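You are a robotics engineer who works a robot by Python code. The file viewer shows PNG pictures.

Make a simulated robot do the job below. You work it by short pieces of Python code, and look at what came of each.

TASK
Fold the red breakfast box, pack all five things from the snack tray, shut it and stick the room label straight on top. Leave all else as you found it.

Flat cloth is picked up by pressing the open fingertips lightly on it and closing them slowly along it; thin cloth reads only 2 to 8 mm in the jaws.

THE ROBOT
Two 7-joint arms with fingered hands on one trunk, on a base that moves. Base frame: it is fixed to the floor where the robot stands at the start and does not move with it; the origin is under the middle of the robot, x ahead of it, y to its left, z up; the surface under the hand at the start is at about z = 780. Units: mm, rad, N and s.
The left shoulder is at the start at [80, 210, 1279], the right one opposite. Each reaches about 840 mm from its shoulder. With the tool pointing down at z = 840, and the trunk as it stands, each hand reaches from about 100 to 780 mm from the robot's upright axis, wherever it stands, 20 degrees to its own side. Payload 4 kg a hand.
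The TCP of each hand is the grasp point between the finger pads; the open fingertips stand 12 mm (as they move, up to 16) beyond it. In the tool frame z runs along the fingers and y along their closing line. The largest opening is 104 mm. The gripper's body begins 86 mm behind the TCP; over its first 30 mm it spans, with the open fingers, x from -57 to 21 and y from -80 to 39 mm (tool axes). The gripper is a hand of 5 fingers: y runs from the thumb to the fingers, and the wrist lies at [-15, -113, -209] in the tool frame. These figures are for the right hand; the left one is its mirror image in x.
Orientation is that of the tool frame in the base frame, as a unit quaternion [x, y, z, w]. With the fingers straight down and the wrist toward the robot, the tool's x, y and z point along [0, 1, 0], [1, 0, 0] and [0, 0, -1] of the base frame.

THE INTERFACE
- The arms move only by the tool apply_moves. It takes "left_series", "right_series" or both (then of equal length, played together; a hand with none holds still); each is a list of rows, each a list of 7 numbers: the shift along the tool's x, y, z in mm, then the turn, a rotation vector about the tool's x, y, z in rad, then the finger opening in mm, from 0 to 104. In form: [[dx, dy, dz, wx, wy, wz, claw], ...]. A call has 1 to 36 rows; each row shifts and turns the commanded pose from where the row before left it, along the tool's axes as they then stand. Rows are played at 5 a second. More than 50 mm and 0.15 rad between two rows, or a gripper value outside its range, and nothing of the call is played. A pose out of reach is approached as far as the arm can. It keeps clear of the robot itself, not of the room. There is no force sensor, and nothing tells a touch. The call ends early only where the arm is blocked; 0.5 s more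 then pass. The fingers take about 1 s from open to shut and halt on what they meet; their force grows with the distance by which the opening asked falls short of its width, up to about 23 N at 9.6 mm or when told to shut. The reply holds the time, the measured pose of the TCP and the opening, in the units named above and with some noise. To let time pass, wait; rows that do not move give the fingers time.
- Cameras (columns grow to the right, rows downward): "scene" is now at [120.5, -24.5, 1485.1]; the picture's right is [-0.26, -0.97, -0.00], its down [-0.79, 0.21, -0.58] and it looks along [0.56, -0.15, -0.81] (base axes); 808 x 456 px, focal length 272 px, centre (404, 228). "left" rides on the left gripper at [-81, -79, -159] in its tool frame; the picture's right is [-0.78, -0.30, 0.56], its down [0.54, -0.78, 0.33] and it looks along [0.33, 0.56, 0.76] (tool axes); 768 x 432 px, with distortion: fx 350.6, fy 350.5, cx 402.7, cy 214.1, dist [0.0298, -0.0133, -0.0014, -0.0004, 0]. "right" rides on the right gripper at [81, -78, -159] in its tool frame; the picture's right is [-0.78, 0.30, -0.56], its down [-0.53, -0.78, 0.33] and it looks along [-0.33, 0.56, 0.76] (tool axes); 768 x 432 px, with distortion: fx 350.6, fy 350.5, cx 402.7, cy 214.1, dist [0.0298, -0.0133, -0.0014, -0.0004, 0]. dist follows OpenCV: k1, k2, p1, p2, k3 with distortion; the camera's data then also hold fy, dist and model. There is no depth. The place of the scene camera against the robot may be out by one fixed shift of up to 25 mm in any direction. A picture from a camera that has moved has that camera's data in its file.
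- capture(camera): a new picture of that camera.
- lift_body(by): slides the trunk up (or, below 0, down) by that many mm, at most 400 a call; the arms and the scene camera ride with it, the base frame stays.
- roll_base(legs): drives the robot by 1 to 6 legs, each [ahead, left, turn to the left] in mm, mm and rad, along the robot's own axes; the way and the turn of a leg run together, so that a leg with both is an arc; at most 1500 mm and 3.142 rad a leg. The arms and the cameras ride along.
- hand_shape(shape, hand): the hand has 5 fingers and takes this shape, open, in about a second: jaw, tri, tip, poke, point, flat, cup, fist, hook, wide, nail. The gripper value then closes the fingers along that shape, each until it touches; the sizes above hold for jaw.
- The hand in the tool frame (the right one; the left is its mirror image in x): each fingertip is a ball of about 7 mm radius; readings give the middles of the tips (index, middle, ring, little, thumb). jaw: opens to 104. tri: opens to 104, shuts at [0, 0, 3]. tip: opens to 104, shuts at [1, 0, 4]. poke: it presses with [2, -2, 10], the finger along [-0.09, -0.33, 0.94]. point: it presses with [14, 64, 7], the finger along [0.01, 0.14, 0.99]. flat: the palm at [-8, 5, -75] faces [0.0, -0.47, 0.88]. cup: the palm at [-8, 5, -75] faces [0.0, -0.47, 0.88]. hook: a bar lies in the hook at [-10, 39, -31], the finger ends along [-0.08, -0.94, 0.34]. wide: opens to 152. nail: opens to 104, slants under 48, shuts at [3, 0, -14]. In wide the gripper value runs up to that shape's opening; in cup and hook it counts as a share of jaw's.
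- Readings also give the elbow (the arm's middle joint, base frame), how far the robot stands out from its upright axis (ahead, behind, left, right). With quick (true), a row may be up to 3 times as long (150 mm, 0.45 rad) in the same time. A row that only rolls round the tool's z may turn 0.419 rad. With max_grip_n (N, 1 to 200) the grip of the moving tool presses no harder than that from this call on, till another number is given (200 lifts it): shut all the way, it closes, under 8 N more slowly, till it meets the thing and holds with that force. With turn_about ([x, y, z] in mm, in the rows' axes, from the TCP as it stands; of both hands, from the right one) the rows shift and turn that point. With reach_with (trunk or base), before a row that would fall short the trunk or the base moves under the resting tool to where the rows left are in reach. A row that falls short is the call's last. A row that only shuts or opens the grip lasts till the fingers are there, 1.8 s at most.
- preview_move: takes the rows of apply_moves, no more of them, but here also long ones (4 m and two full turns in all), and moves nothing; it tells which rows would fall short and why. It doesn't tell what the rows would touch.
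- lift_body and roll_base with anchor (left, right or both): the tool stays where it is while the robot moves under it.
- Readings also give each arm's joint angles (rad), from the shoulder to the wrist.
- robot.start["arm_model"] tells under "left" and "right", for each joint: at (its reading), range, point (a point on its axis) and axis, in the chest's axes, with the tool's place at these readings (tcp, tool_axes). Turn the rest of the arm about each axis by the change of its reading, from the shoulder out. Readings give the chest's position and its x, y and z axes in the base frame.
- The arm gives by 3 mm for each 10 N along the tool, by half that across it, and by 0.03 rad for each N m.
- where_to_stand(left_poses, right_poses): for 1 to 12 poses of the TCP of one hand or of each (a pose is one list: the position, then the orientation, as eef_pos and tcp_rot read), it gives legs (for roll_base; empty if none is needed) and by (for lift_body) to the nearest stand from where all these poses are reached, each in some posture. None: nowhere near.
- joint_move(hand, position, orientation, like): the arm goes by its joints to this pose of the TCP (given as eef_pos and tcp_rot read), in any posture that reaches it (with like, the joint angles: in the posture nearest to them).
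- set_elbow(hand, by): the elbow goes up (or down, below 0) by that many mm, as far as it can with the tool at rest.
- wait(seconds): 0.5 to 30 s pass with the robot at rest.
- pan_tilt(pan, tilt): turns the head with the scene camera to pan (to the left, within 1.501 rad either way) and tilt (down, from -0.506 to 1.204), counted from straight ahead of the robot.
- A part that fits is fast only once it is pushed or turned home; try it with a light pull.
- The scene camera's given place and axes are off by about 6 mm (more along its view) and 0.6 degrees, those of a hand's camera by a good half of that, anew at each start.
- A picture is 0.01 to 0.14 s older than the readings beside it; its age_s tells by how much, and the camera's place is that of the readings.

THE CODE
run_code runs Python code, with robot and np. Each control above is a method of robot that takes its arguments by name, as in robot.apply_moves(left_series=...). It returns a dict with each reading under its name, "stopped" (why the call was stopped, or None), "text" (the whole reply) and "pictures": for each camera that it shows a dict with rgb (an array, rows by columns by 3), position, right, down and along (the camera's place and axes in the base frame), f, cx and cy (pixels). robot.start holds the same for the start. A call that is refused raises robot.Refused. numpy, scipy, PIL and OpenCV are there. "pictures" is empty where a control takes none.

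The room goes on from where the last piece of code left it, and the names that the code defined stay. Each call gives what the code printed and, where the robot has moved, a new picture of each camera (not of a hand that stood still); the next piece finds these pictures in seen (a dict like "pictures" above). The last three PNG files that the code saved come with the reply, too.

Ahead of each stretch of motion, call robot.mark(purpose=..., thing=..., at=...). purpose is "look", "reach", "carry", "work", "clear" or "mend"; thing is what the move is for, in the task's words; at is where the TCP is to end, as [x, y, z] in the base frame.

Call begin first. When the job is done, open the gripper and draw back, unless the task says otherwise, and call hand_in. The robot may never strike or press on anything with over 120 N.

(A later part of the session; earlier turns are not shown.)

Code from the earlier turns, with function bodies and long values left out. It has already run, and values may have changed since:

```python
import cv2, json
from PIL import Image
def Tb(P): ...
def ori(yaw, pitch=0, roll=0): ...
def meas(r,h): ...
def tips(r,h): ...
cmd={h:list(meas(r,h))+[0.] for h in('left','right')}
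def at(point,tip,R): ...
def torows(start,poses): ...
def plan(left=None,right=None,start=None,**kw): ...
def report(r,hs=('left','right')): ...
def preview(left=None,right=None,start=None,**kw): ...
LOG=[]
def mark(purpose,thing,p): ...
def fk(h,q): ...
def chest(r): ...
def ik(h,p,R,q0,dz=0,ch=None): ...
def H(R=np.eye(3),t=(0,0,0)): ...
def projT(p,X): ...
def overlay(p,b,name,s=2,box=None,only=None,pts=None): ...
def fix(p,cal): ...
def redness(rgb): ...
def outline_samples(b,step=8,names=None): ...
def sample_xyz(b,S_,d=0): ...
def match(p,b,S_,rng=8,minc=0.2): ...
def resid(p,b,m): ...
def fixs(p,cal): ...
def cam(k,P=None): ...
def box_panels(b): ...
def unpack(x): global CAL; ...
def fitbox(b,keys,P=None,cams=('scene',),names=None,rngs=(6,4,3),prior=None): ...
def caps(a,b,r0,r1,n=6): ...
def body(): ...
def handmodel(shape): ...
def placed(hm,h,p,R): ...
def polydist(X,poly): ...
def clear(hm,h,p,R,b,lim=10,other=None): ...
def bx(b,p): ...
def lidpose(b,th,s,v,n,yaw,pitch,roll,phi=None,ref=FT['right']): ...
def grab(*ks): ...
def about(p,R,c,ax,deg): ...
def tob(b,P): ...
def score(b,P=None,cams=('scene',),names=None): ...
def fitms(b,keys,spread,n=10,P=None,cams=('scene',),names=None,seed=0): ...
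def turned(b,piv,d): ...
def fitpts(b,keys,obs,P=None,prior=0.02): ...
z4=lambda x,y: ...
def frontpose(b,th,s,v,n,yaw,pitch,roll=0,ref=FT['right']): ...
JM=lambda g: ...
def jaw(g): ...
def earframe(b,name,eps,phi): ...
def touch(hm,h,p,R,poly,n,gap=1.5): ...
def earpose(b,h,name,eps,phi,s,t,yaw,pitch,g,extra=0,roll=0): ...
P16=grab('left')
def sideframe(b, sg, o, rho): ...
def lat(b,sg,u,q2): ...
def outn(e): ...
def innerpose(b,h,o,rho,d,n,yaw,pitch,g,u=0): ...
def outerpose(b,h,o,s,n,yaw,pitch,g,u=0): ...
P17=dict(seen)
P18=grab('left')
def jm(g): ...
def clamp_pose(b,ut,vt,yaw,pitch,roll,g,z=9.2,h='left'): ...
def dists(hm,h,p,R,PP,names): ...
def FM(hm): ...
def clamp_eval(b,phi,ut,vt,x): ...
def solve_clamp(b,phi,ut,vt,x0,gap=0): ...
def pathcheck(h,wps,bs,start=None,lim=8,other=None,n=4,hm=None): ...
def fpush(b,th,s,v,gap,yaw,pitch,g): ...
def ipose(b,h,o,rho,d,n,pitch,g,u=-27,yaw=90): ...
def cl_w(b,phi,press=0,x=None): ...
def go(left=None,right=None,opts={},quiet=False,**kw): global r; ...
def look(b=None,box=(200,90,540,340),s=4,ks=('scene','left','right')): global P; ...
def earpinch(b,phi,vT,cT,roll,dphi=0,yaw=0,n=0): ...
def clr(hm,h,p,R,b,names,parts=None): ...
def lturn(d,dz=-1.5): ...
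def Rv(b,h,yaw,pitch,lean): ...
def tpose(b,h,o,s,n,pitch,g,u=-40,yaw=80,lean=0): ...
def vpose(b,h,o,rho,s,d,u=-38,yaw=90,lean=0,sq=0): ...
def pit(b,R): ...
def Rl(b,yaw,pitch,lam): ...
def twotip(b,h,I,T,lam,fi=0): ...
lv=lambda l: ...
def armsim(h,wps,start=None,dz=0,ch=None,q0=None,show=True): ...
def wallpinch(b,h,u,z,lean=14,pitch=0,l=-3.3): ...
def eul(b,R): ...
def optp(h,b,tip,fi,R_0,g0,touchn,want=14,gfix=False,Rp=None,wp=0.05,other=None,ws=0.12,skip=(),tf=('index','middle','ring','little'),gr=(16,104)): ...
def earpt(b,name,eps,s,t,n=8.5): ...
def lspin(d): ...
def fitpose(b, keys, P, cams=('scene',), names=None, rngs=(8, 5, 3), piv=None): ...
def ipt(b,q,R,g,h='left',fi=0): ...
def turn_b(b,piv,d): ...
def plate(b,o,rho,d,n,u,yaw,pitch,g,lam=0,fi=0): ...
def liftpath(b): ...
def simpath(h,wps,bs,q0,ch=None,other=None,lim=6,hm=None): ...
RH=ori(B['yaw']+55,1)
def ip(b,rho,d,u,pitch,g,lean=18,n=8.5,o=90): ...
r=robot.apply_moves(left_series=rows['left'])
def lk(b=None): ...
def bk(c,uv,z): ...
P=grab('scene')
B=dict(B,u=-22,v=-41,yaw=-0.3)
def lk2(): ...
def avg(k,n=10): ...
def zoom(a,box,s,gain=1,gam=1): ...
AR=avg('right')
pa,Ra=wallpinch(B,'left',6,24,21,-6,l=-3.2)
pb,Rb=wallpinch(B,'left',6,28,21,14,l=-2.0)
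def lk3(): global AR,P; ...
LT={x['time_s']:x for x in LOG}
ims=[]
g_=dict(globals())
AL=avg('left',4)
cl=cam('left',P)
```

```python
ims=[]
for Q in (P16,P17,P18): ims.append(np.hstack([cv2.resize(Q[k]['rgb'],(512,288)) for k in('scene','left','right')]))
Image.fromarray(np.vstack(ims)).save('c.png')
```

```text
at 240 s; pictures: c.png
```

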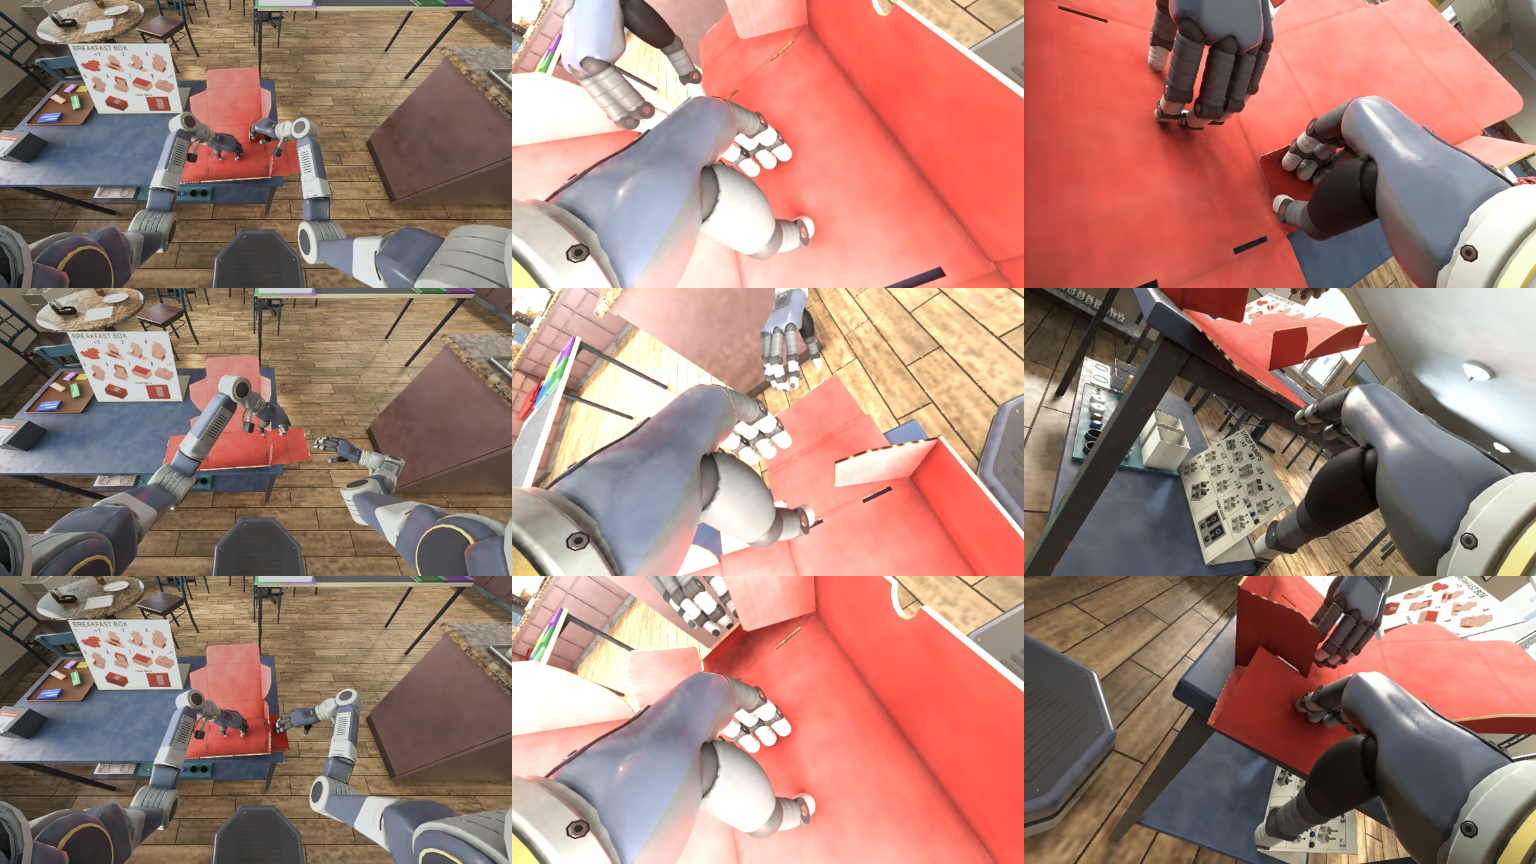

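```python
pm,Rm=wallpinch(B,'left',6,16,23,12,l=-2.4)
pn,Rn=wallpinch(B,'left',6,4,24,9,l=-2.6)
mark('work','left inner wall of the box',pn)
go(left=[(pm,Rm,0,5),(pn,Rn,0,5),(pn,Rn,0,5,1)])
lk3()
```

```text
rows 6
t 240.9 stopped None
left tcp [-14.9  80.4 803.8] err [ 0.5 -0.7 18.5] roterr [-0.3 -1.1 -0. ] gap 8.6 q [0.49, 0.688, -0.96, 1.428, 1.143, -1.127, -1.314] elbow [-323.  379.  889.]
   tips [[-19.3, 69.9, 800.5], [-4.5, 70.4, 806.5], [8.7, 69.8, 816.4], [19.9, 69.8, 833.9], [-12.6, 88.0, 801.6]]
   tool [[-5.4, 10.2, 2.8], [10.6, 9.6, 3.6], [26.7, 10.7, 0.3], [44.3, 12.4, -10.6], [1.1, -7.9, 1.7]]
[[2.1, 110.9, 19.2], [17.0, 111.4, 25.2], [30.1, 110.9, 35.1], [41.4, 111.0, 52.6], [8.7, 129.0, 20.3]]
right err [0.6 1.5 7.8]
at 241 s; pictures: scene, left, r.png
```

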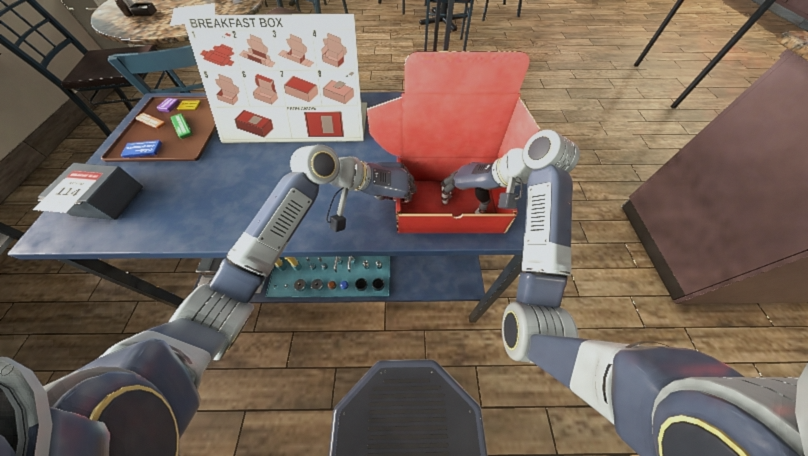

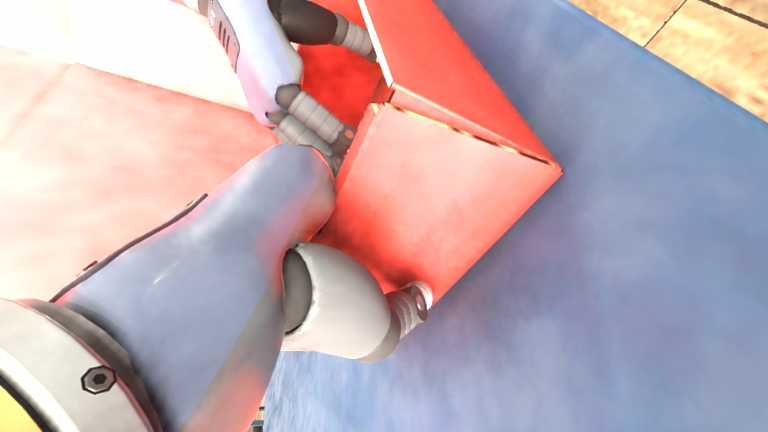

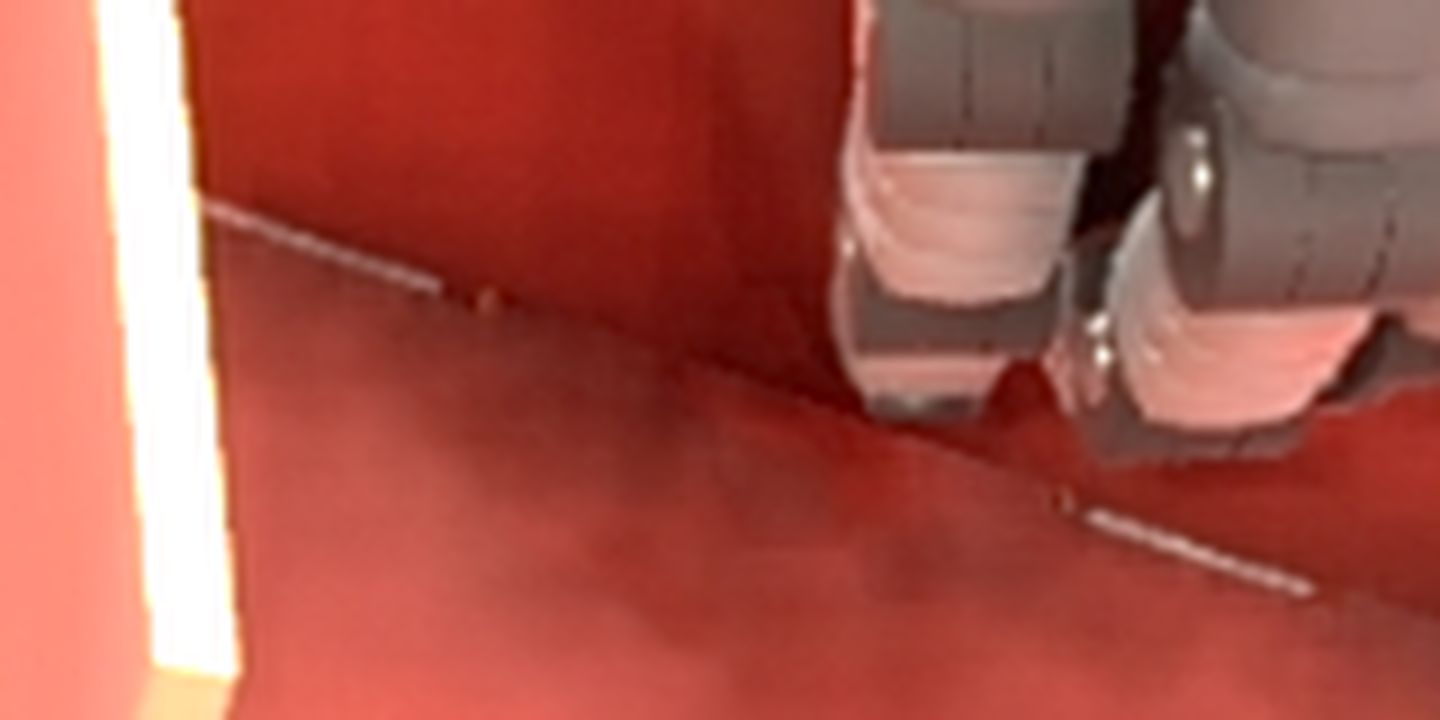

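```python
go(left=[(pn,Rn,0,5,3)],opts=dict(max_grip_n=10))
lk3()
```

```text
rows 3
t 242.0 stopped None
left tcp [-16.   80.  799.9] err [-0.6 -1.1 14.6] roterr [-0.3 -0.9 -0.1] gap 8.0 q [0.489, 0.681, -0.962, 1.422, 1.141, -1.122, -1.319] elbow [-324.  375.  886.]
   tips [[-20.2, 70.6, 797.0], [-5.6, 69.9, 802.6], [7.5, 69.3, 812.5], [19.2, 70.3, 830.9], [-12.0, 89.6, 797.5]]
   tool [[-5.0, 9.2, 2.4], [10.6, 9.6, 3.6], [26.7, 10.7, 0.3], [45.0, 11.6, -11.5], [2.6, -10.1, 2.2]]
[[1.2, 111.6, 15.7], [15.8, 111.0, 21.3], [29.0, 110.5, 31.2], [40.6, 111.5, 49.6], [9.3, 130.7, 16.2]]
right err [0.7 1.4 7.8]
at 242 s; pictures: scene, left, r.png
```

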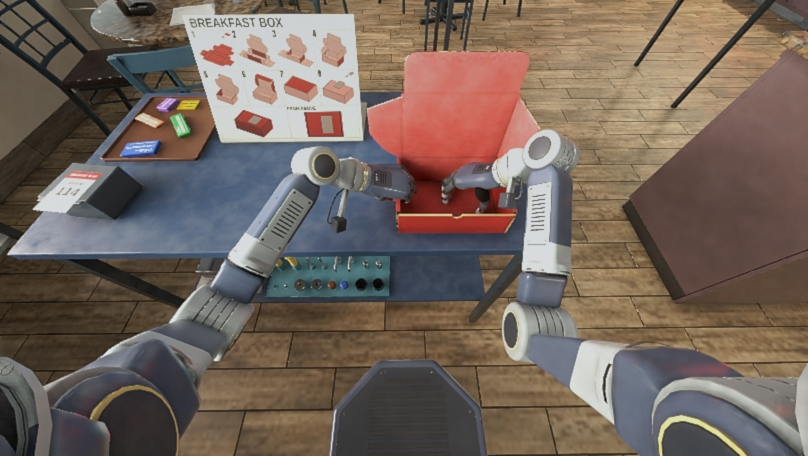

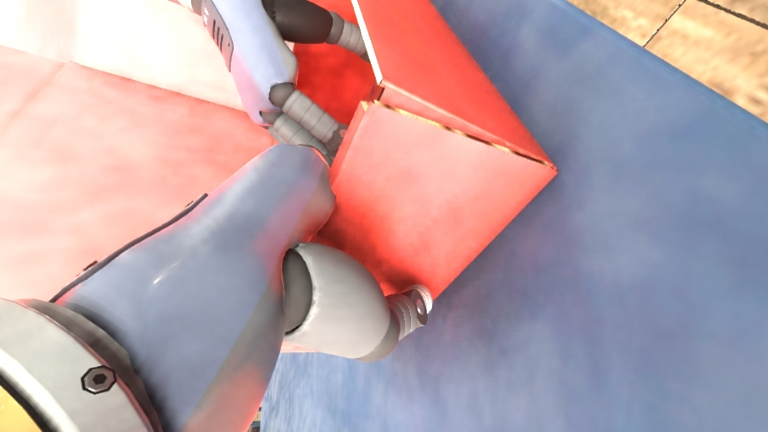

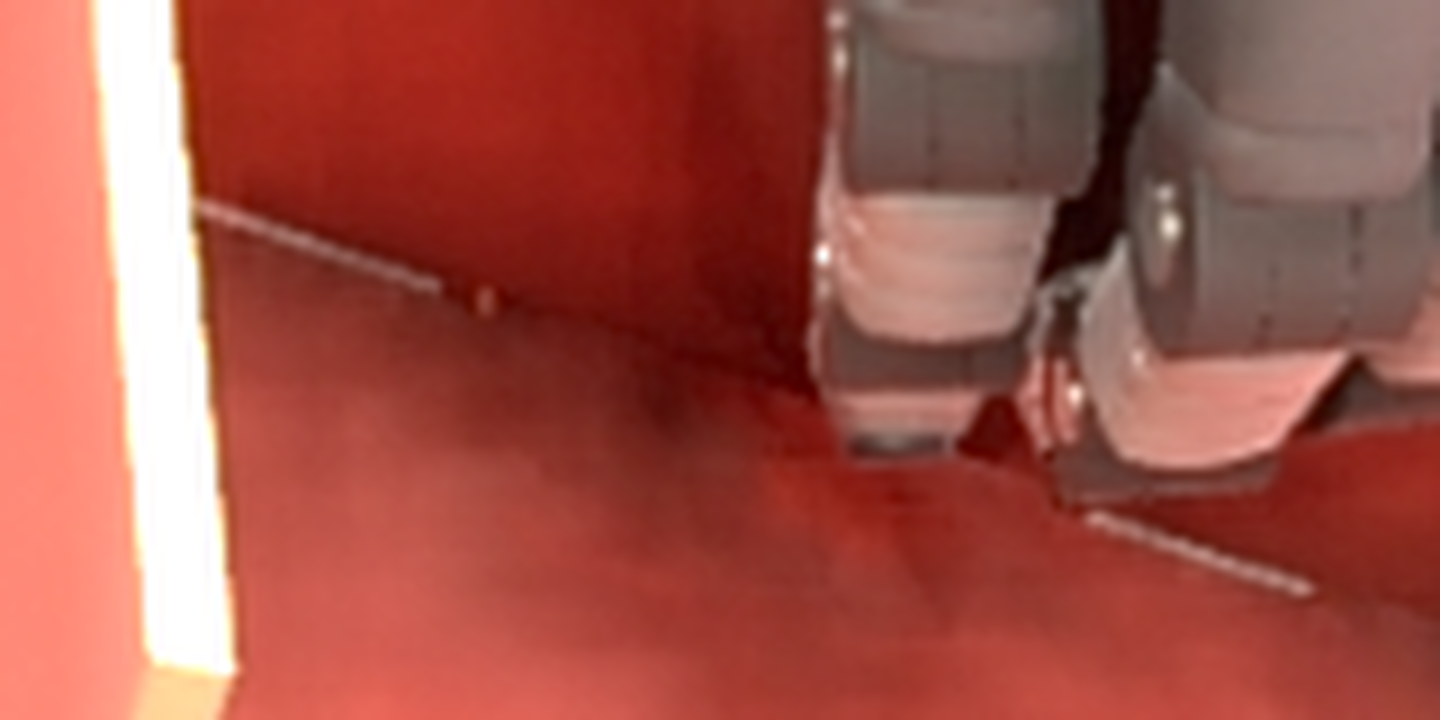

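```python
ASC=avg('scene');cs=cam('scene',P);AL=avg('left',3);cl=cam('left',P)
pts=np.array([bx(B,(u,-118,2)) for u in (-56,-28,28,56)])
print(projT(cs,pts).round(1))
im=zoom(ASC,(470,160,530,240),12,1.4,0.8)
Image.fromarray(im).save('s.png')
Image.fromarray(zoom(AL,(330,60,570,190),6)).save('l.png')
for k in('FL','BL','L','Li','F'): print(k,[tob(B,x).round(1).tolist() for x in box_panels(dict(B,F=90,B=90,FL=90,BL=90))[k]])
```

```text
[[498.  222.2]
 [495.8 212.6]
 [491.7 194.7]
 [489.7 186.3]]
FL [[-81.4, 123.9, 3.0], [-7.6, 123.9, 3.0], [-4.0, 123.9, 6.1], [-4.0, 123.9, 63.7], [-30.8, 123.9, 75.8], [-81.4, 123.9, 78.9]]
BL [[81.4, 123.9, 3.0], [7.6, 123.9, 3.0], [4.0, 123.9, 6.1], [4.0, 123.9, 63.7], [30.8, 123.9, 75.8], [81.4, 123.9, 78.9]]
L [[83.4, 124.9, 0.0], [83.4, 124.9, 83.4], [-83.4, 124.9, 83.4], [-83.4, 124.9, 0.0]]
Li [[79.9, 119.8, 83.4], [76.8, 119.8, 3.5], [57.6, 119.8, 3.5], [56.6, 119.8, 0.5], [28.3, 119.8, 0.5], [27.3, 119.8, 3.5], [-27.3, 119.8, 3.5], [-28.3, 119.8, 0.5], [-56.6, 119.8, 0.5], [-57.6, 119.8, 3.5], [-76.8, 119.8, 3.5], [-79.9, 119.8, 83.4]]
F [[-81.4, 123.9, 0.0], [-81.4, 123.9, 81.9], [-81.4, -123.9, 81.9], [-81.4, -123.9, 0.0]]
at 242 s; pictures: s.png, l.png
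```

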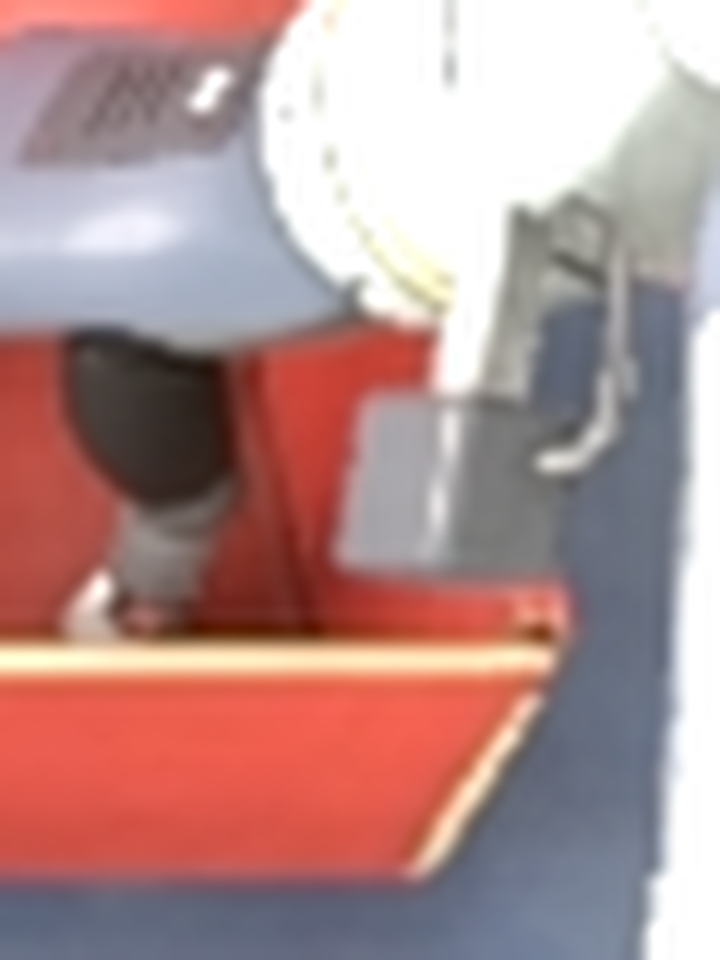

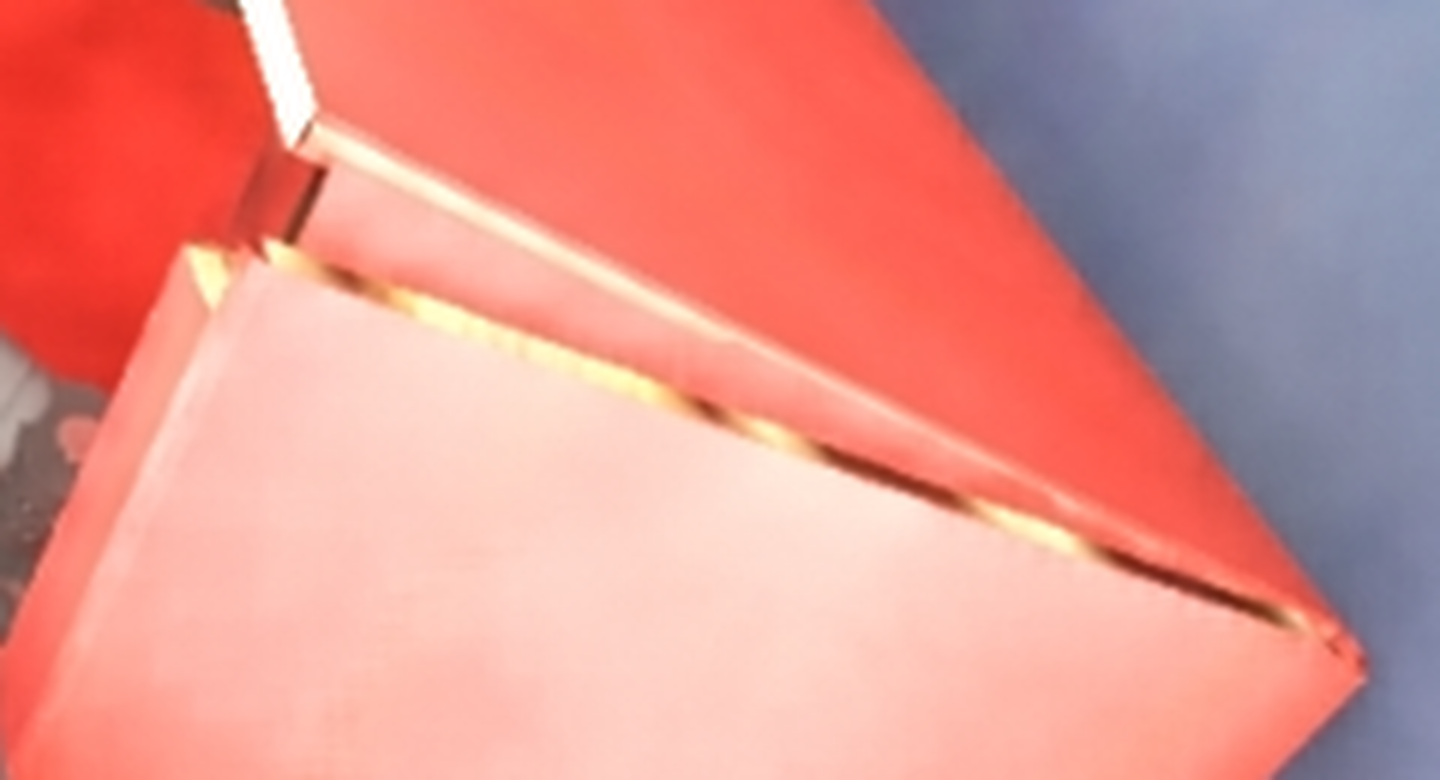

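```python
Bq=fitbox(dict(B,F=85),['u','v','yaw','F','B'],P,('scene','left','right'),rngs=(5,3))
Bf=dict(B,F=84.5)
OL=placed(jm(10),'left',*meas(r,'left'))
R45=ori(B['yaw']+45,4);th=jaw(76)[4]
def thp(u,z,v=-45): return at(bx(B,(u,v,z)),th,R45)
w0=(cmd['right'][0]+[-6,0,70],RH,70)
w1=(thp(-78,106),ori(B['yaw']+48,3),76)
w2=(thp(-105,100),R45,76)
w3=(thp(-104,68),R45,76)
w4=(thp(-89,68),R45,76)
pathcheck('right',[w0,w1,w2,w3,w4],[Bf]*5,lim=7,other=OL)
```

```text
{'u': -23.3, 'v': -41.3, 'yaw': -0.7, 'F': 85.4, 'B': 89.3} [(362, np.float64(0.84)), (202, np.float64(1.36)), (93, np.float64(0.47))]
0 [-42. -76. 857.] 70 [] ik 0.0 [ 0.02  0.63  0.12  1.56  0.55 -1.84 -0.9 ]
1 [-68. -53. 893.] 76 [] ik 0.0 [-0.07  0.58  0.12  1.79  0.48 -1.86 -0.63]
2 [-95. -53. 887.] 76 [] ik 0.0 [-0.08  0.48  0.14  1.92  0.47 -1.85 -0.58]
    3 0.5 ['thumb/F 7']
    3 0.75 ['thumb/F 7']
3 [-94. -53. 855.] 76 [] ik 0.0 [-0.08  0.39  0.14  1.9   0.47 -1.75 -0.63]
    4 0.25 ['thumb/F 4']
    4 0.5 ['thumb/F -0']
    4 0.75 ['thumb/F -4']
4 [-79. -53. 855.] 76 ['thumb/F -8'] ik 0.0 [-0.08  0.43  0.13  1.84  0.46 -1.73 -0.64]
at 242 s; pictures: none, as the robot has not moved
```

```python
mark('mend','front wall of the box',w4[0])
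w4=(thp(-90,68),R45,76)
go(right=[w0+(30,),w1+(30,),w2+(25,),w3+(16,),w4+(5,),w4+(5,1)])
report(r,['left'])
P=grab('scene','left','right');AR=avg('right',4)
overlay(cam('right',P),dict(B,F=90),'r.png',1.7,only=['slot0','slot1'])
Image.fromarray(zoom(P['left']['rgb'],(330,60,570,190),6)).save('l.png')
```

```text
rows 11
t 244.7 stopped None
right tcp [-81.4 -53.1 856.1] err [-1.7  0.3  1.3] roterr [-0.1 -0.2 -0.1] gap 76.8 q [-0.072, 0.419, 0.12, 1.862, 0.466, -1.735, -0.63] elbow [-375. -133.  842.]
   tips [[-53.8, -17.4, 855.6], [-41.7, -28.9, 855.4], [-29.3, -40.0, 858.6], [-18.8, -51.3, 873.4], [-116.4, -85.5, 849.9]]
   tool [[6.0, 44.6, 3.7], [-10.7, 45.0, 4.0], [-27.3, 46.3, 0.9], [-42.8, 46.9, -13.8], [1.5, -48.0, 2.8]]
t 244.7 stopped None
left tcp [-16.4  80.4 798.9] err [-1.  -0.7 13.6] roterr [-0.4 -0.7  0.2] gap 8.1 q [0.489, 0.681, -0.962, 1.422, 1.138, -1.121, -1.314] elbow [-324.  375.  886.]
   tips [[-20.8, 70.9, 795.2], [-6.2, 69.4, 800.7], [8.4, 69.0, 812.8], [19.2, 71.7, 828.3], [-12.4, 90.0, 796.5]]
   tool [[-5.6, 9.2, 3.0], [10.0, 10.5, 4.4], [28.3, 11.7, -0.4], [44.6, 10.6, -10.3], [2.6, -10.1, 2.2]]
at 245 s; pictures: scene, right, r.png, l.png
```

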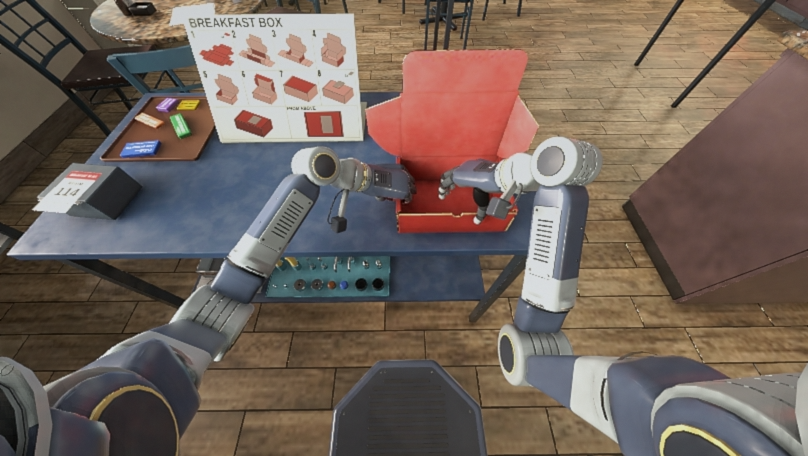

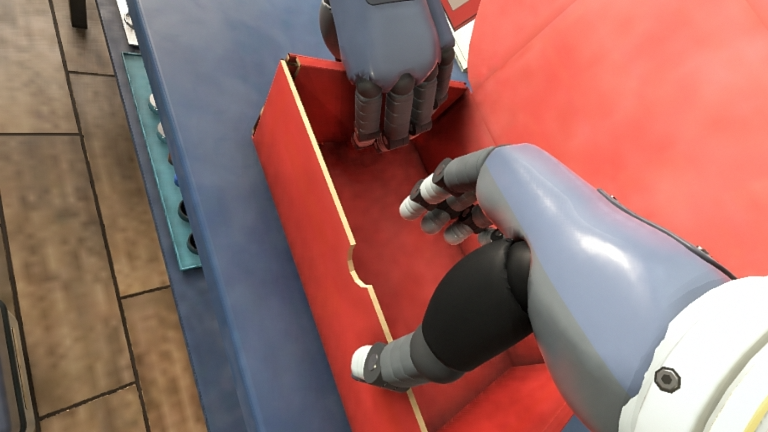

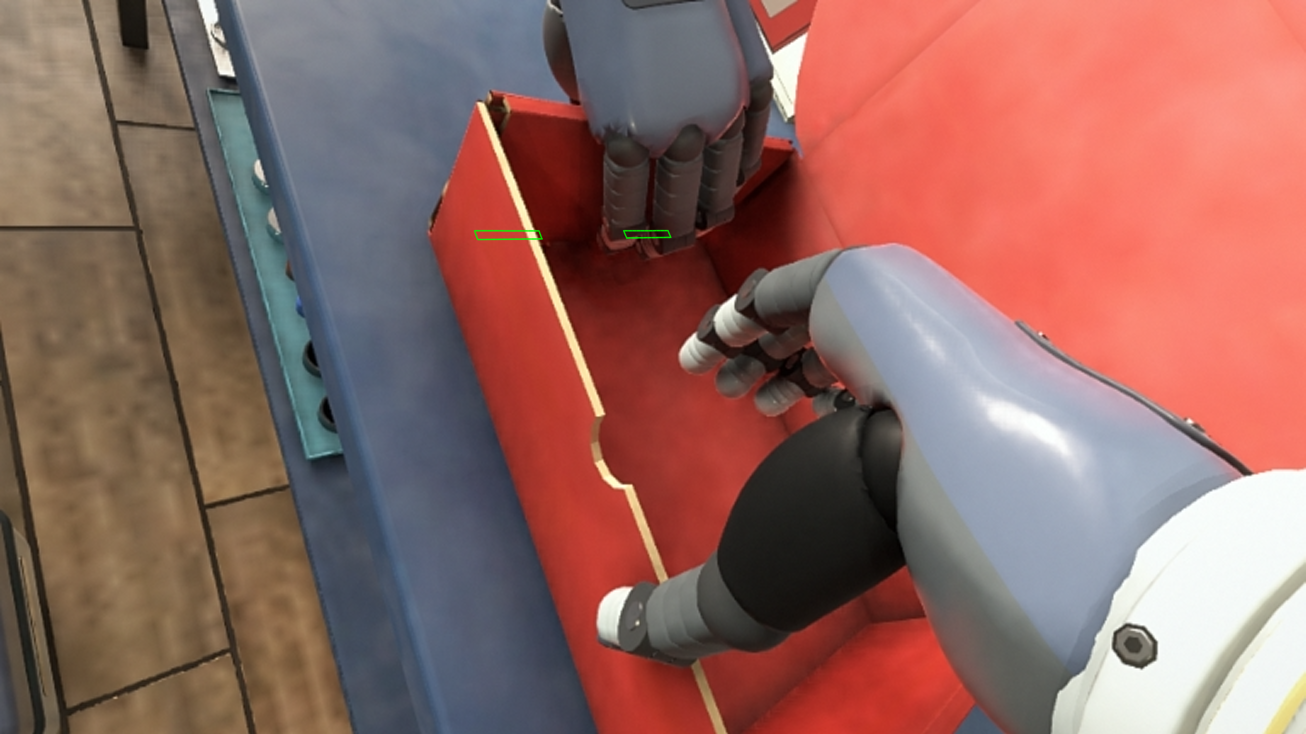

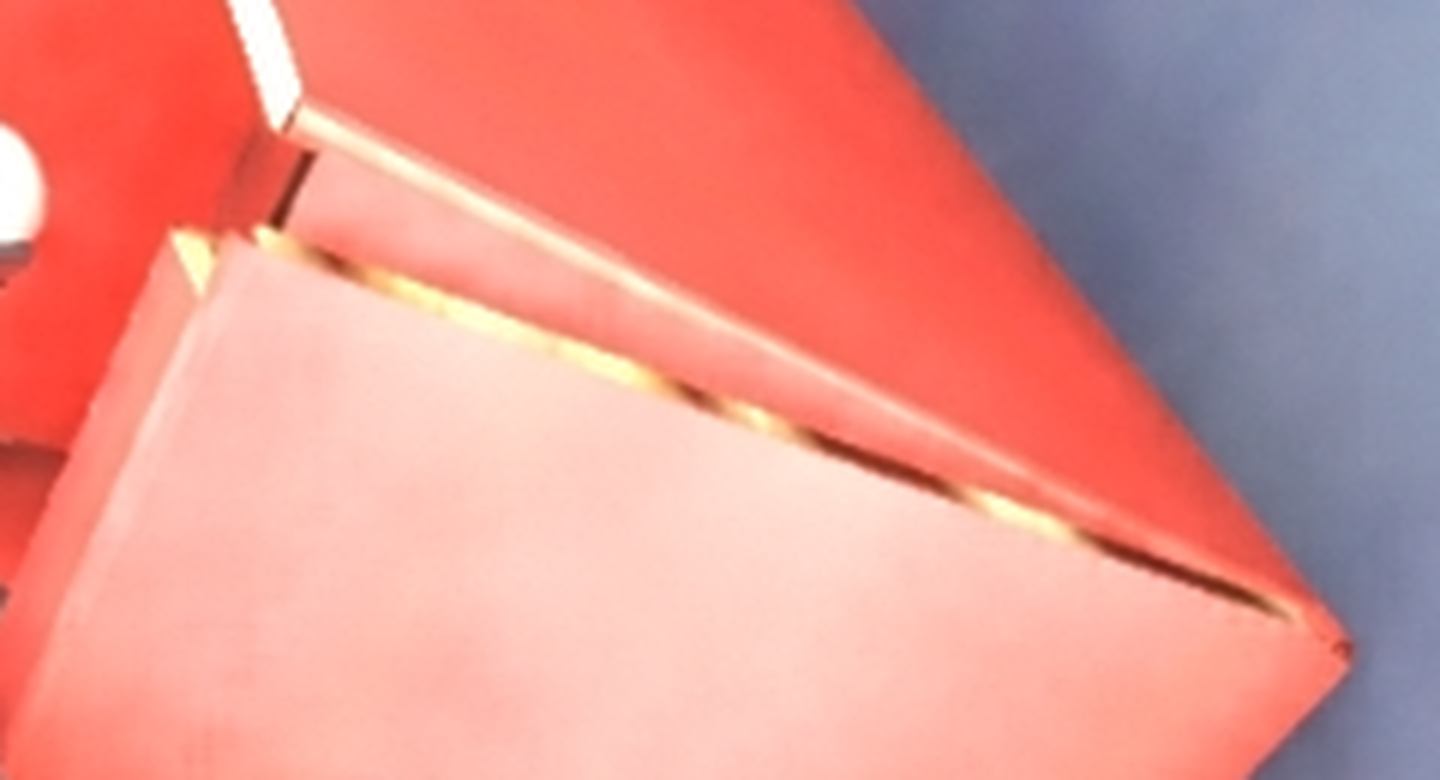

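```python
AR=avg('right',8)
Image.fromarray(zoom(AR,(270,40,330,100),18,1.5,0.75)).save('r.png')
Image.fromarray(zoom(AR,(310,110,430,170),11,1.8,0.7)).save('l.png')
Image.fromarray(zoom(AR,(420,340,580,432),8,1.3,0.9)).save('c.png')
Bq=fitbox(dict(B,F=85),['u','v','z','yaw','roll','pitch','F','B'],P,('scene','left','right'),rngs=(6,4,3))
```

```text
{'u': -21.6, 'v': -43.9, 'z': 780.5, 'yaw': -0.5, 'roll': -0.3, 'pitch': 0.8, 'F': 85.5, 'B': 88.9} [(377, np.float64(0.58)), (197, np.float64(1.85)), (126, np.float64(1.69))]
at 245 s; pictures: r.png, l.png, c.png
```

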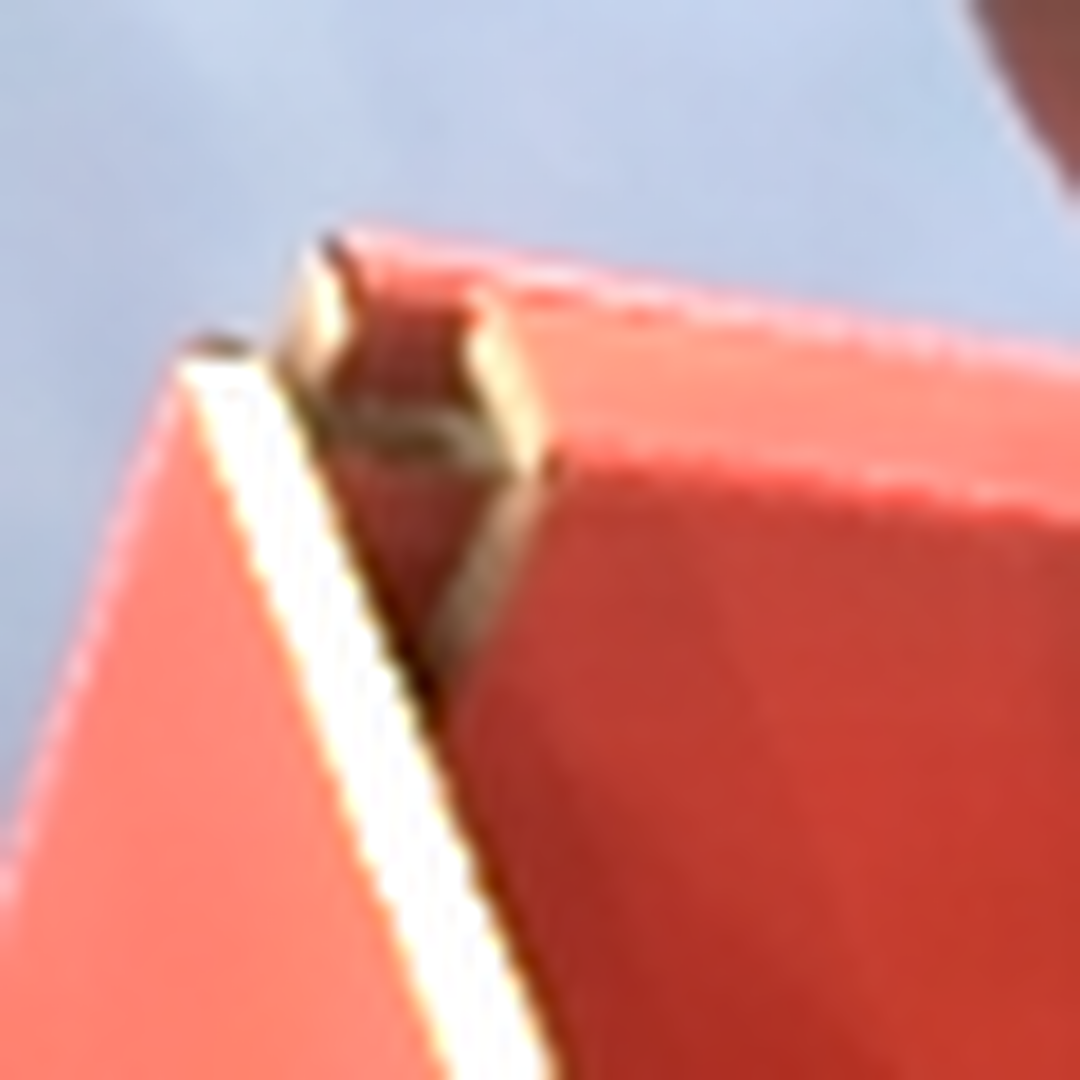

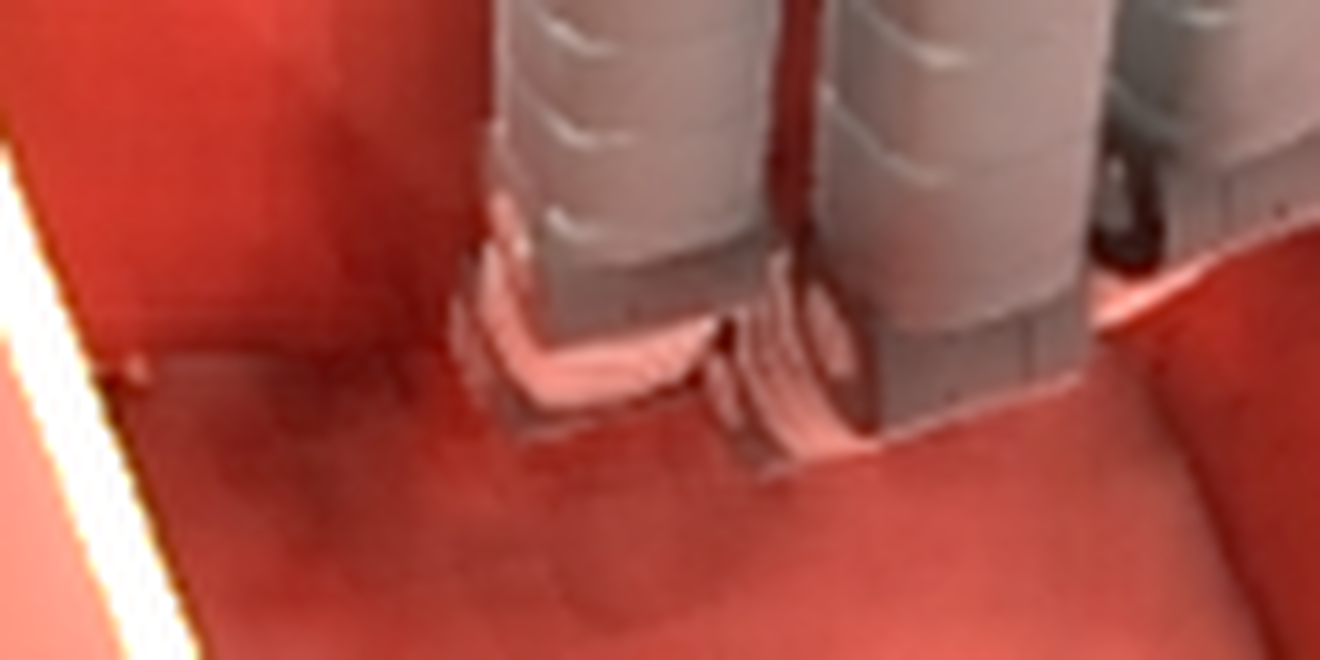

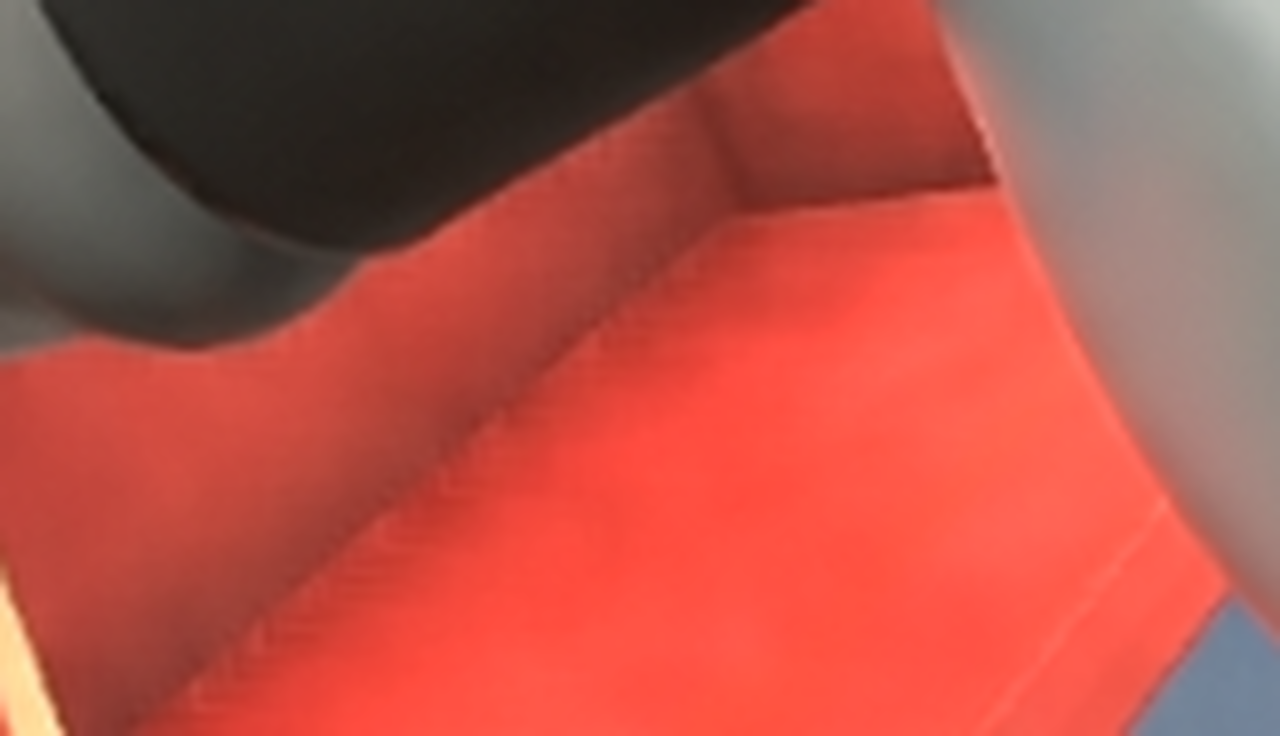

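```python
B=dict(B,u=-22.5,v=-42,yaw=-0.5,F=85.5,B=89)
RH=ori(B['yaw']+58,1);hold=bx(B,(-13,-33,6))
mark('reach','floor of the box',hold)
wr=[(thp(-103,70),R45,76,10),(thp(-103,101),R45,76,20),(thp(-78,106),ori(B['yaw']+50,3),73,25),(hold+[-4,0,70],RH,70,30),(hold+[0,0,14],RH,70,25),(hold,RH,70,7)]
pathcheck('right',wr,[B]*6,lim=4,other=OL)
pa,Ra=wallpinch(B,'left',6,21,24,9,l=-2.2)
go(right=wr,left=[(pa,Ra,0,5)])
lk3()
```

```text
0 0.25 ['thumb/F -3']
    0 0.5 ['thumb/F 1']
0 [-93. -54. 857.] 76 [] ik 0.0 [-0.07  0.4   0.12  1.9   0.47 -1.76 -0.62]
1 [-93. -54. 888.] 76 [] ik 0.0 [-0.07  0.48  0.12  1.92  0.48 -1.86 -0.58]
2 [-68. -54. 893.] 73 [] ik 0.0 [-0.05  0.59  0.11  1.78  0.51 -1.87 -0.65]
3 [-40. -75. 857.] 70 [] ik 0.0 [ 0.02  0.63  0.1   1.56  0.55 -1.83 -0.88]
4 [-36. -75. 801.] 70 [] ik 0.0 [ 0.02  0.54  0.1   1.48  0.54 -1.68 -0.97]
    5 0.5 ['thumb/base 1', 'thumb/TABLE 4']
    5 0.75 ['thumb/base -2', 'thumb/TABLE 0']
5 [-36. -75. 787.] 70 ['thumb/base -6', 'thumb/TABLE -3'] ik 0.0 [ 0.02  0.51  0.1   1.46  0.54 -1.65 -0.99]
rows 10
t 247.9 stopped None
left tcp [-15.1  80.7 802.4] err [0.4 0.1 0.1] roterr [0.2 0.2 0.4] gap 6.5 q [0.482, 0.695, -0.958, 1.431, 1.134, -1.145, -1.286] elbow [-321.  377.  888.]
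   tips [[-20.2, 71.1, 797.7], [-4.9, 69.6, 803.9], [9.6, 71.4, 815.2], [20.3, 72.4, 832.2], [-12.1, 89.7, 799.6]]
   tool [[-6.6, 9.2, 3.7], [10.0, 10.5, 4.4], [27.7, 9.4, -0.3], [44.4, 10.1, -11.6], [1.6, -9.5, 2.3]]
right tcp [-34.7 -74.2 794.9] err [1.1 0.7 7.6] roterr [-0.3  0.  -0.1] gap 72.0 q [0.024, 0.522, 0.087, 1.491, 0.539, -1.667, -0.967] elbow [-346. -147.  855.]
   tips [[-17.8, -35.3, 791.5], [-3.4, -44.8, 791.4], [11.7, -53.5, 794.8], [24.2, -60.2, 808.2], [-58.8, -110.8, 791.6]]
   tool [[6.6, 41.8, 3.9], [-10.6, 41.5, 4.0], [-28.0, 42.4, 0.7], [-42.2, 43.7, -12.6], [0.6, -43.9, 2.7]]
[[1.3, 113.1, 16.4], [16.7, 111.8, 22.6], [31.1, 113.6, 33.9], [41.8, 114.7, 50.9], [9.3, 131.8, 18.3]]
right err [1.1 0.7 7.6]
at 248 s; pictures: scene, right, left, r.png
```

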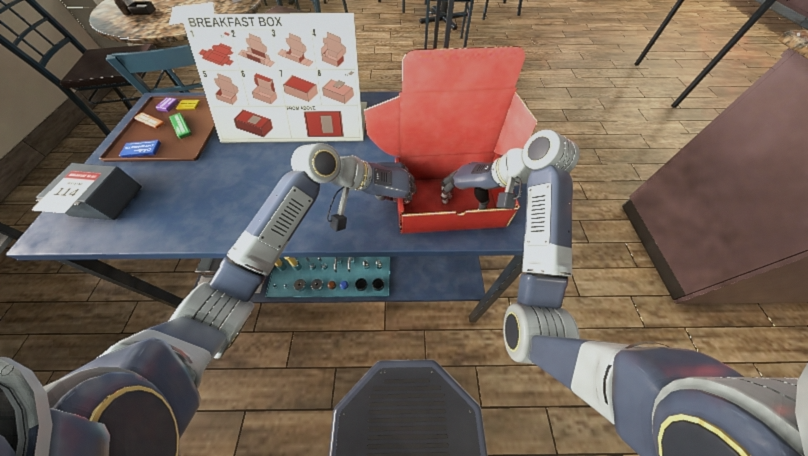

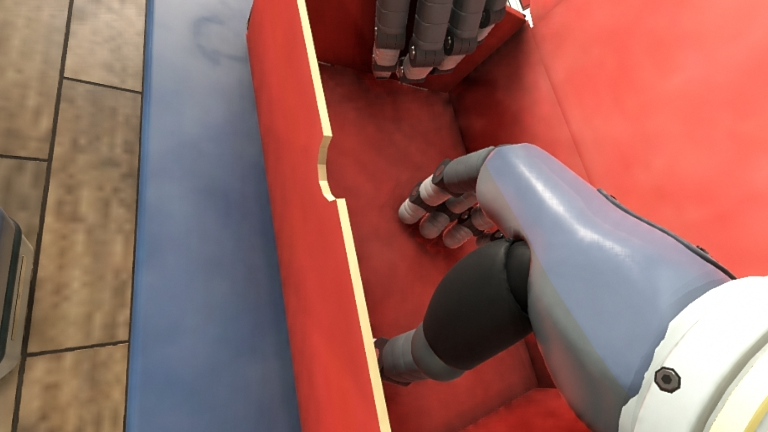

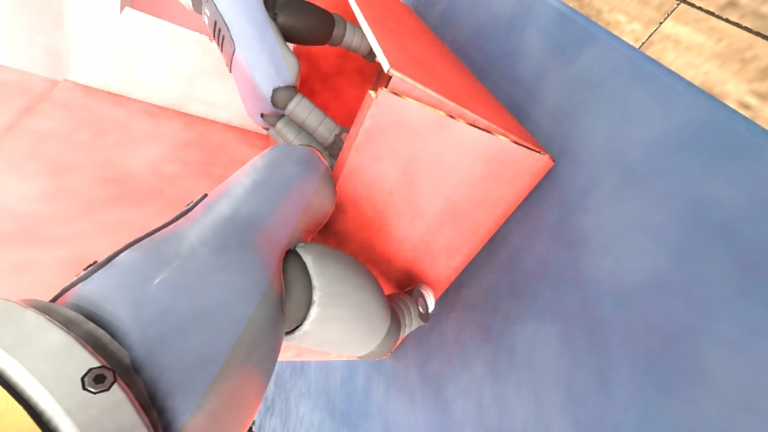

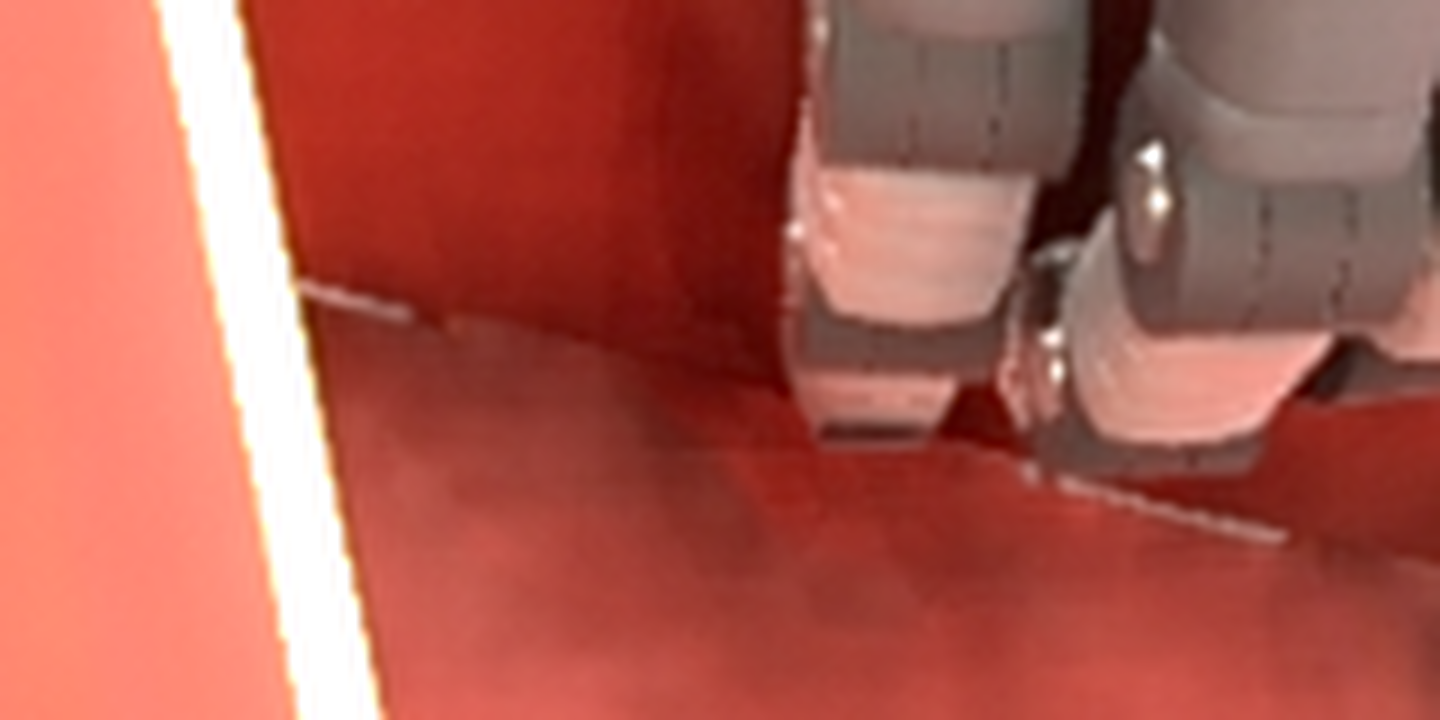

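```python
Bq=fitbox(dict(B,yaw=2.5,u=-16),['u','v','yaw','F','B'],P,('scene','left','right'),rngs=(6,4,3))
B=dict(B,u=Bq['u'],v=Bq['v'],yaw=Bq['yaw'])
cur=tob(B,cmd['left'][0]);print(cur.round(1))
AR0=AR.copy()
pb,Rb=wallpinch(B,'left',cur[0],22.5,23,16,l=cur[1]-124.8+0.8)
go(left=[(cmd['left'][0],cmd['left'][1],0,5,1),(pb,Rb,0,5,3)],opts=dict(max_grip_n=200))
lk3()
Image.fromarray(np.vstack([zoom(AR0,(310,52,350,76),30,1.8,0.7),zoom(AR,(310,52,350,76),30,1.8,0.7)])).save('c.png')
```

```text
{'u': -14.1, 'v': -40.5, 'yaw': 3.7, 'F': 85.8, 'B': 89.6} [(378, np.float64(0.79)), (216, np.float64(1.42)), (98, np.float64(0.88))]
[  6.5 120.9  21. ]
rows 4
t 249.2 stopped None
left tcp [-13.5  80.  802.7] err [ 2.  -1.4 -1.1] roterr [ 1.4 -0.2  0.2] gap 5.0 q [0.508, 0.646, -0.927, 1.424, 1.196, -1.114, -1.34] elbow [-336.  375.  879.]
   tips [[-19.1, 70.1, 798.7], [-2.3, 71.2, 805.9], [11.0, 72.7, 815.9], [22.3, 72.6, 831.7], [-9.7, 89.1, 799.5]]
   tool [[-7.2, 8.9, 3.6], [11.1, 8.8, 3.6], [27.3, 9.1, -0.4], [43.9, 12.3, -10.0], [2.7, -9.8, 2.3]]
[[2.2, 110.7, 17.4], [19.0, 110.7, 24.6], [32.3, 111.3, 34.6], [43.6, 110.6, 50.4], [12.7, 129.1, 18.2]]
right err [1.4 1.9 5.9]
at 249 s; pictures: scene, right, left, r.png, c.png
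```

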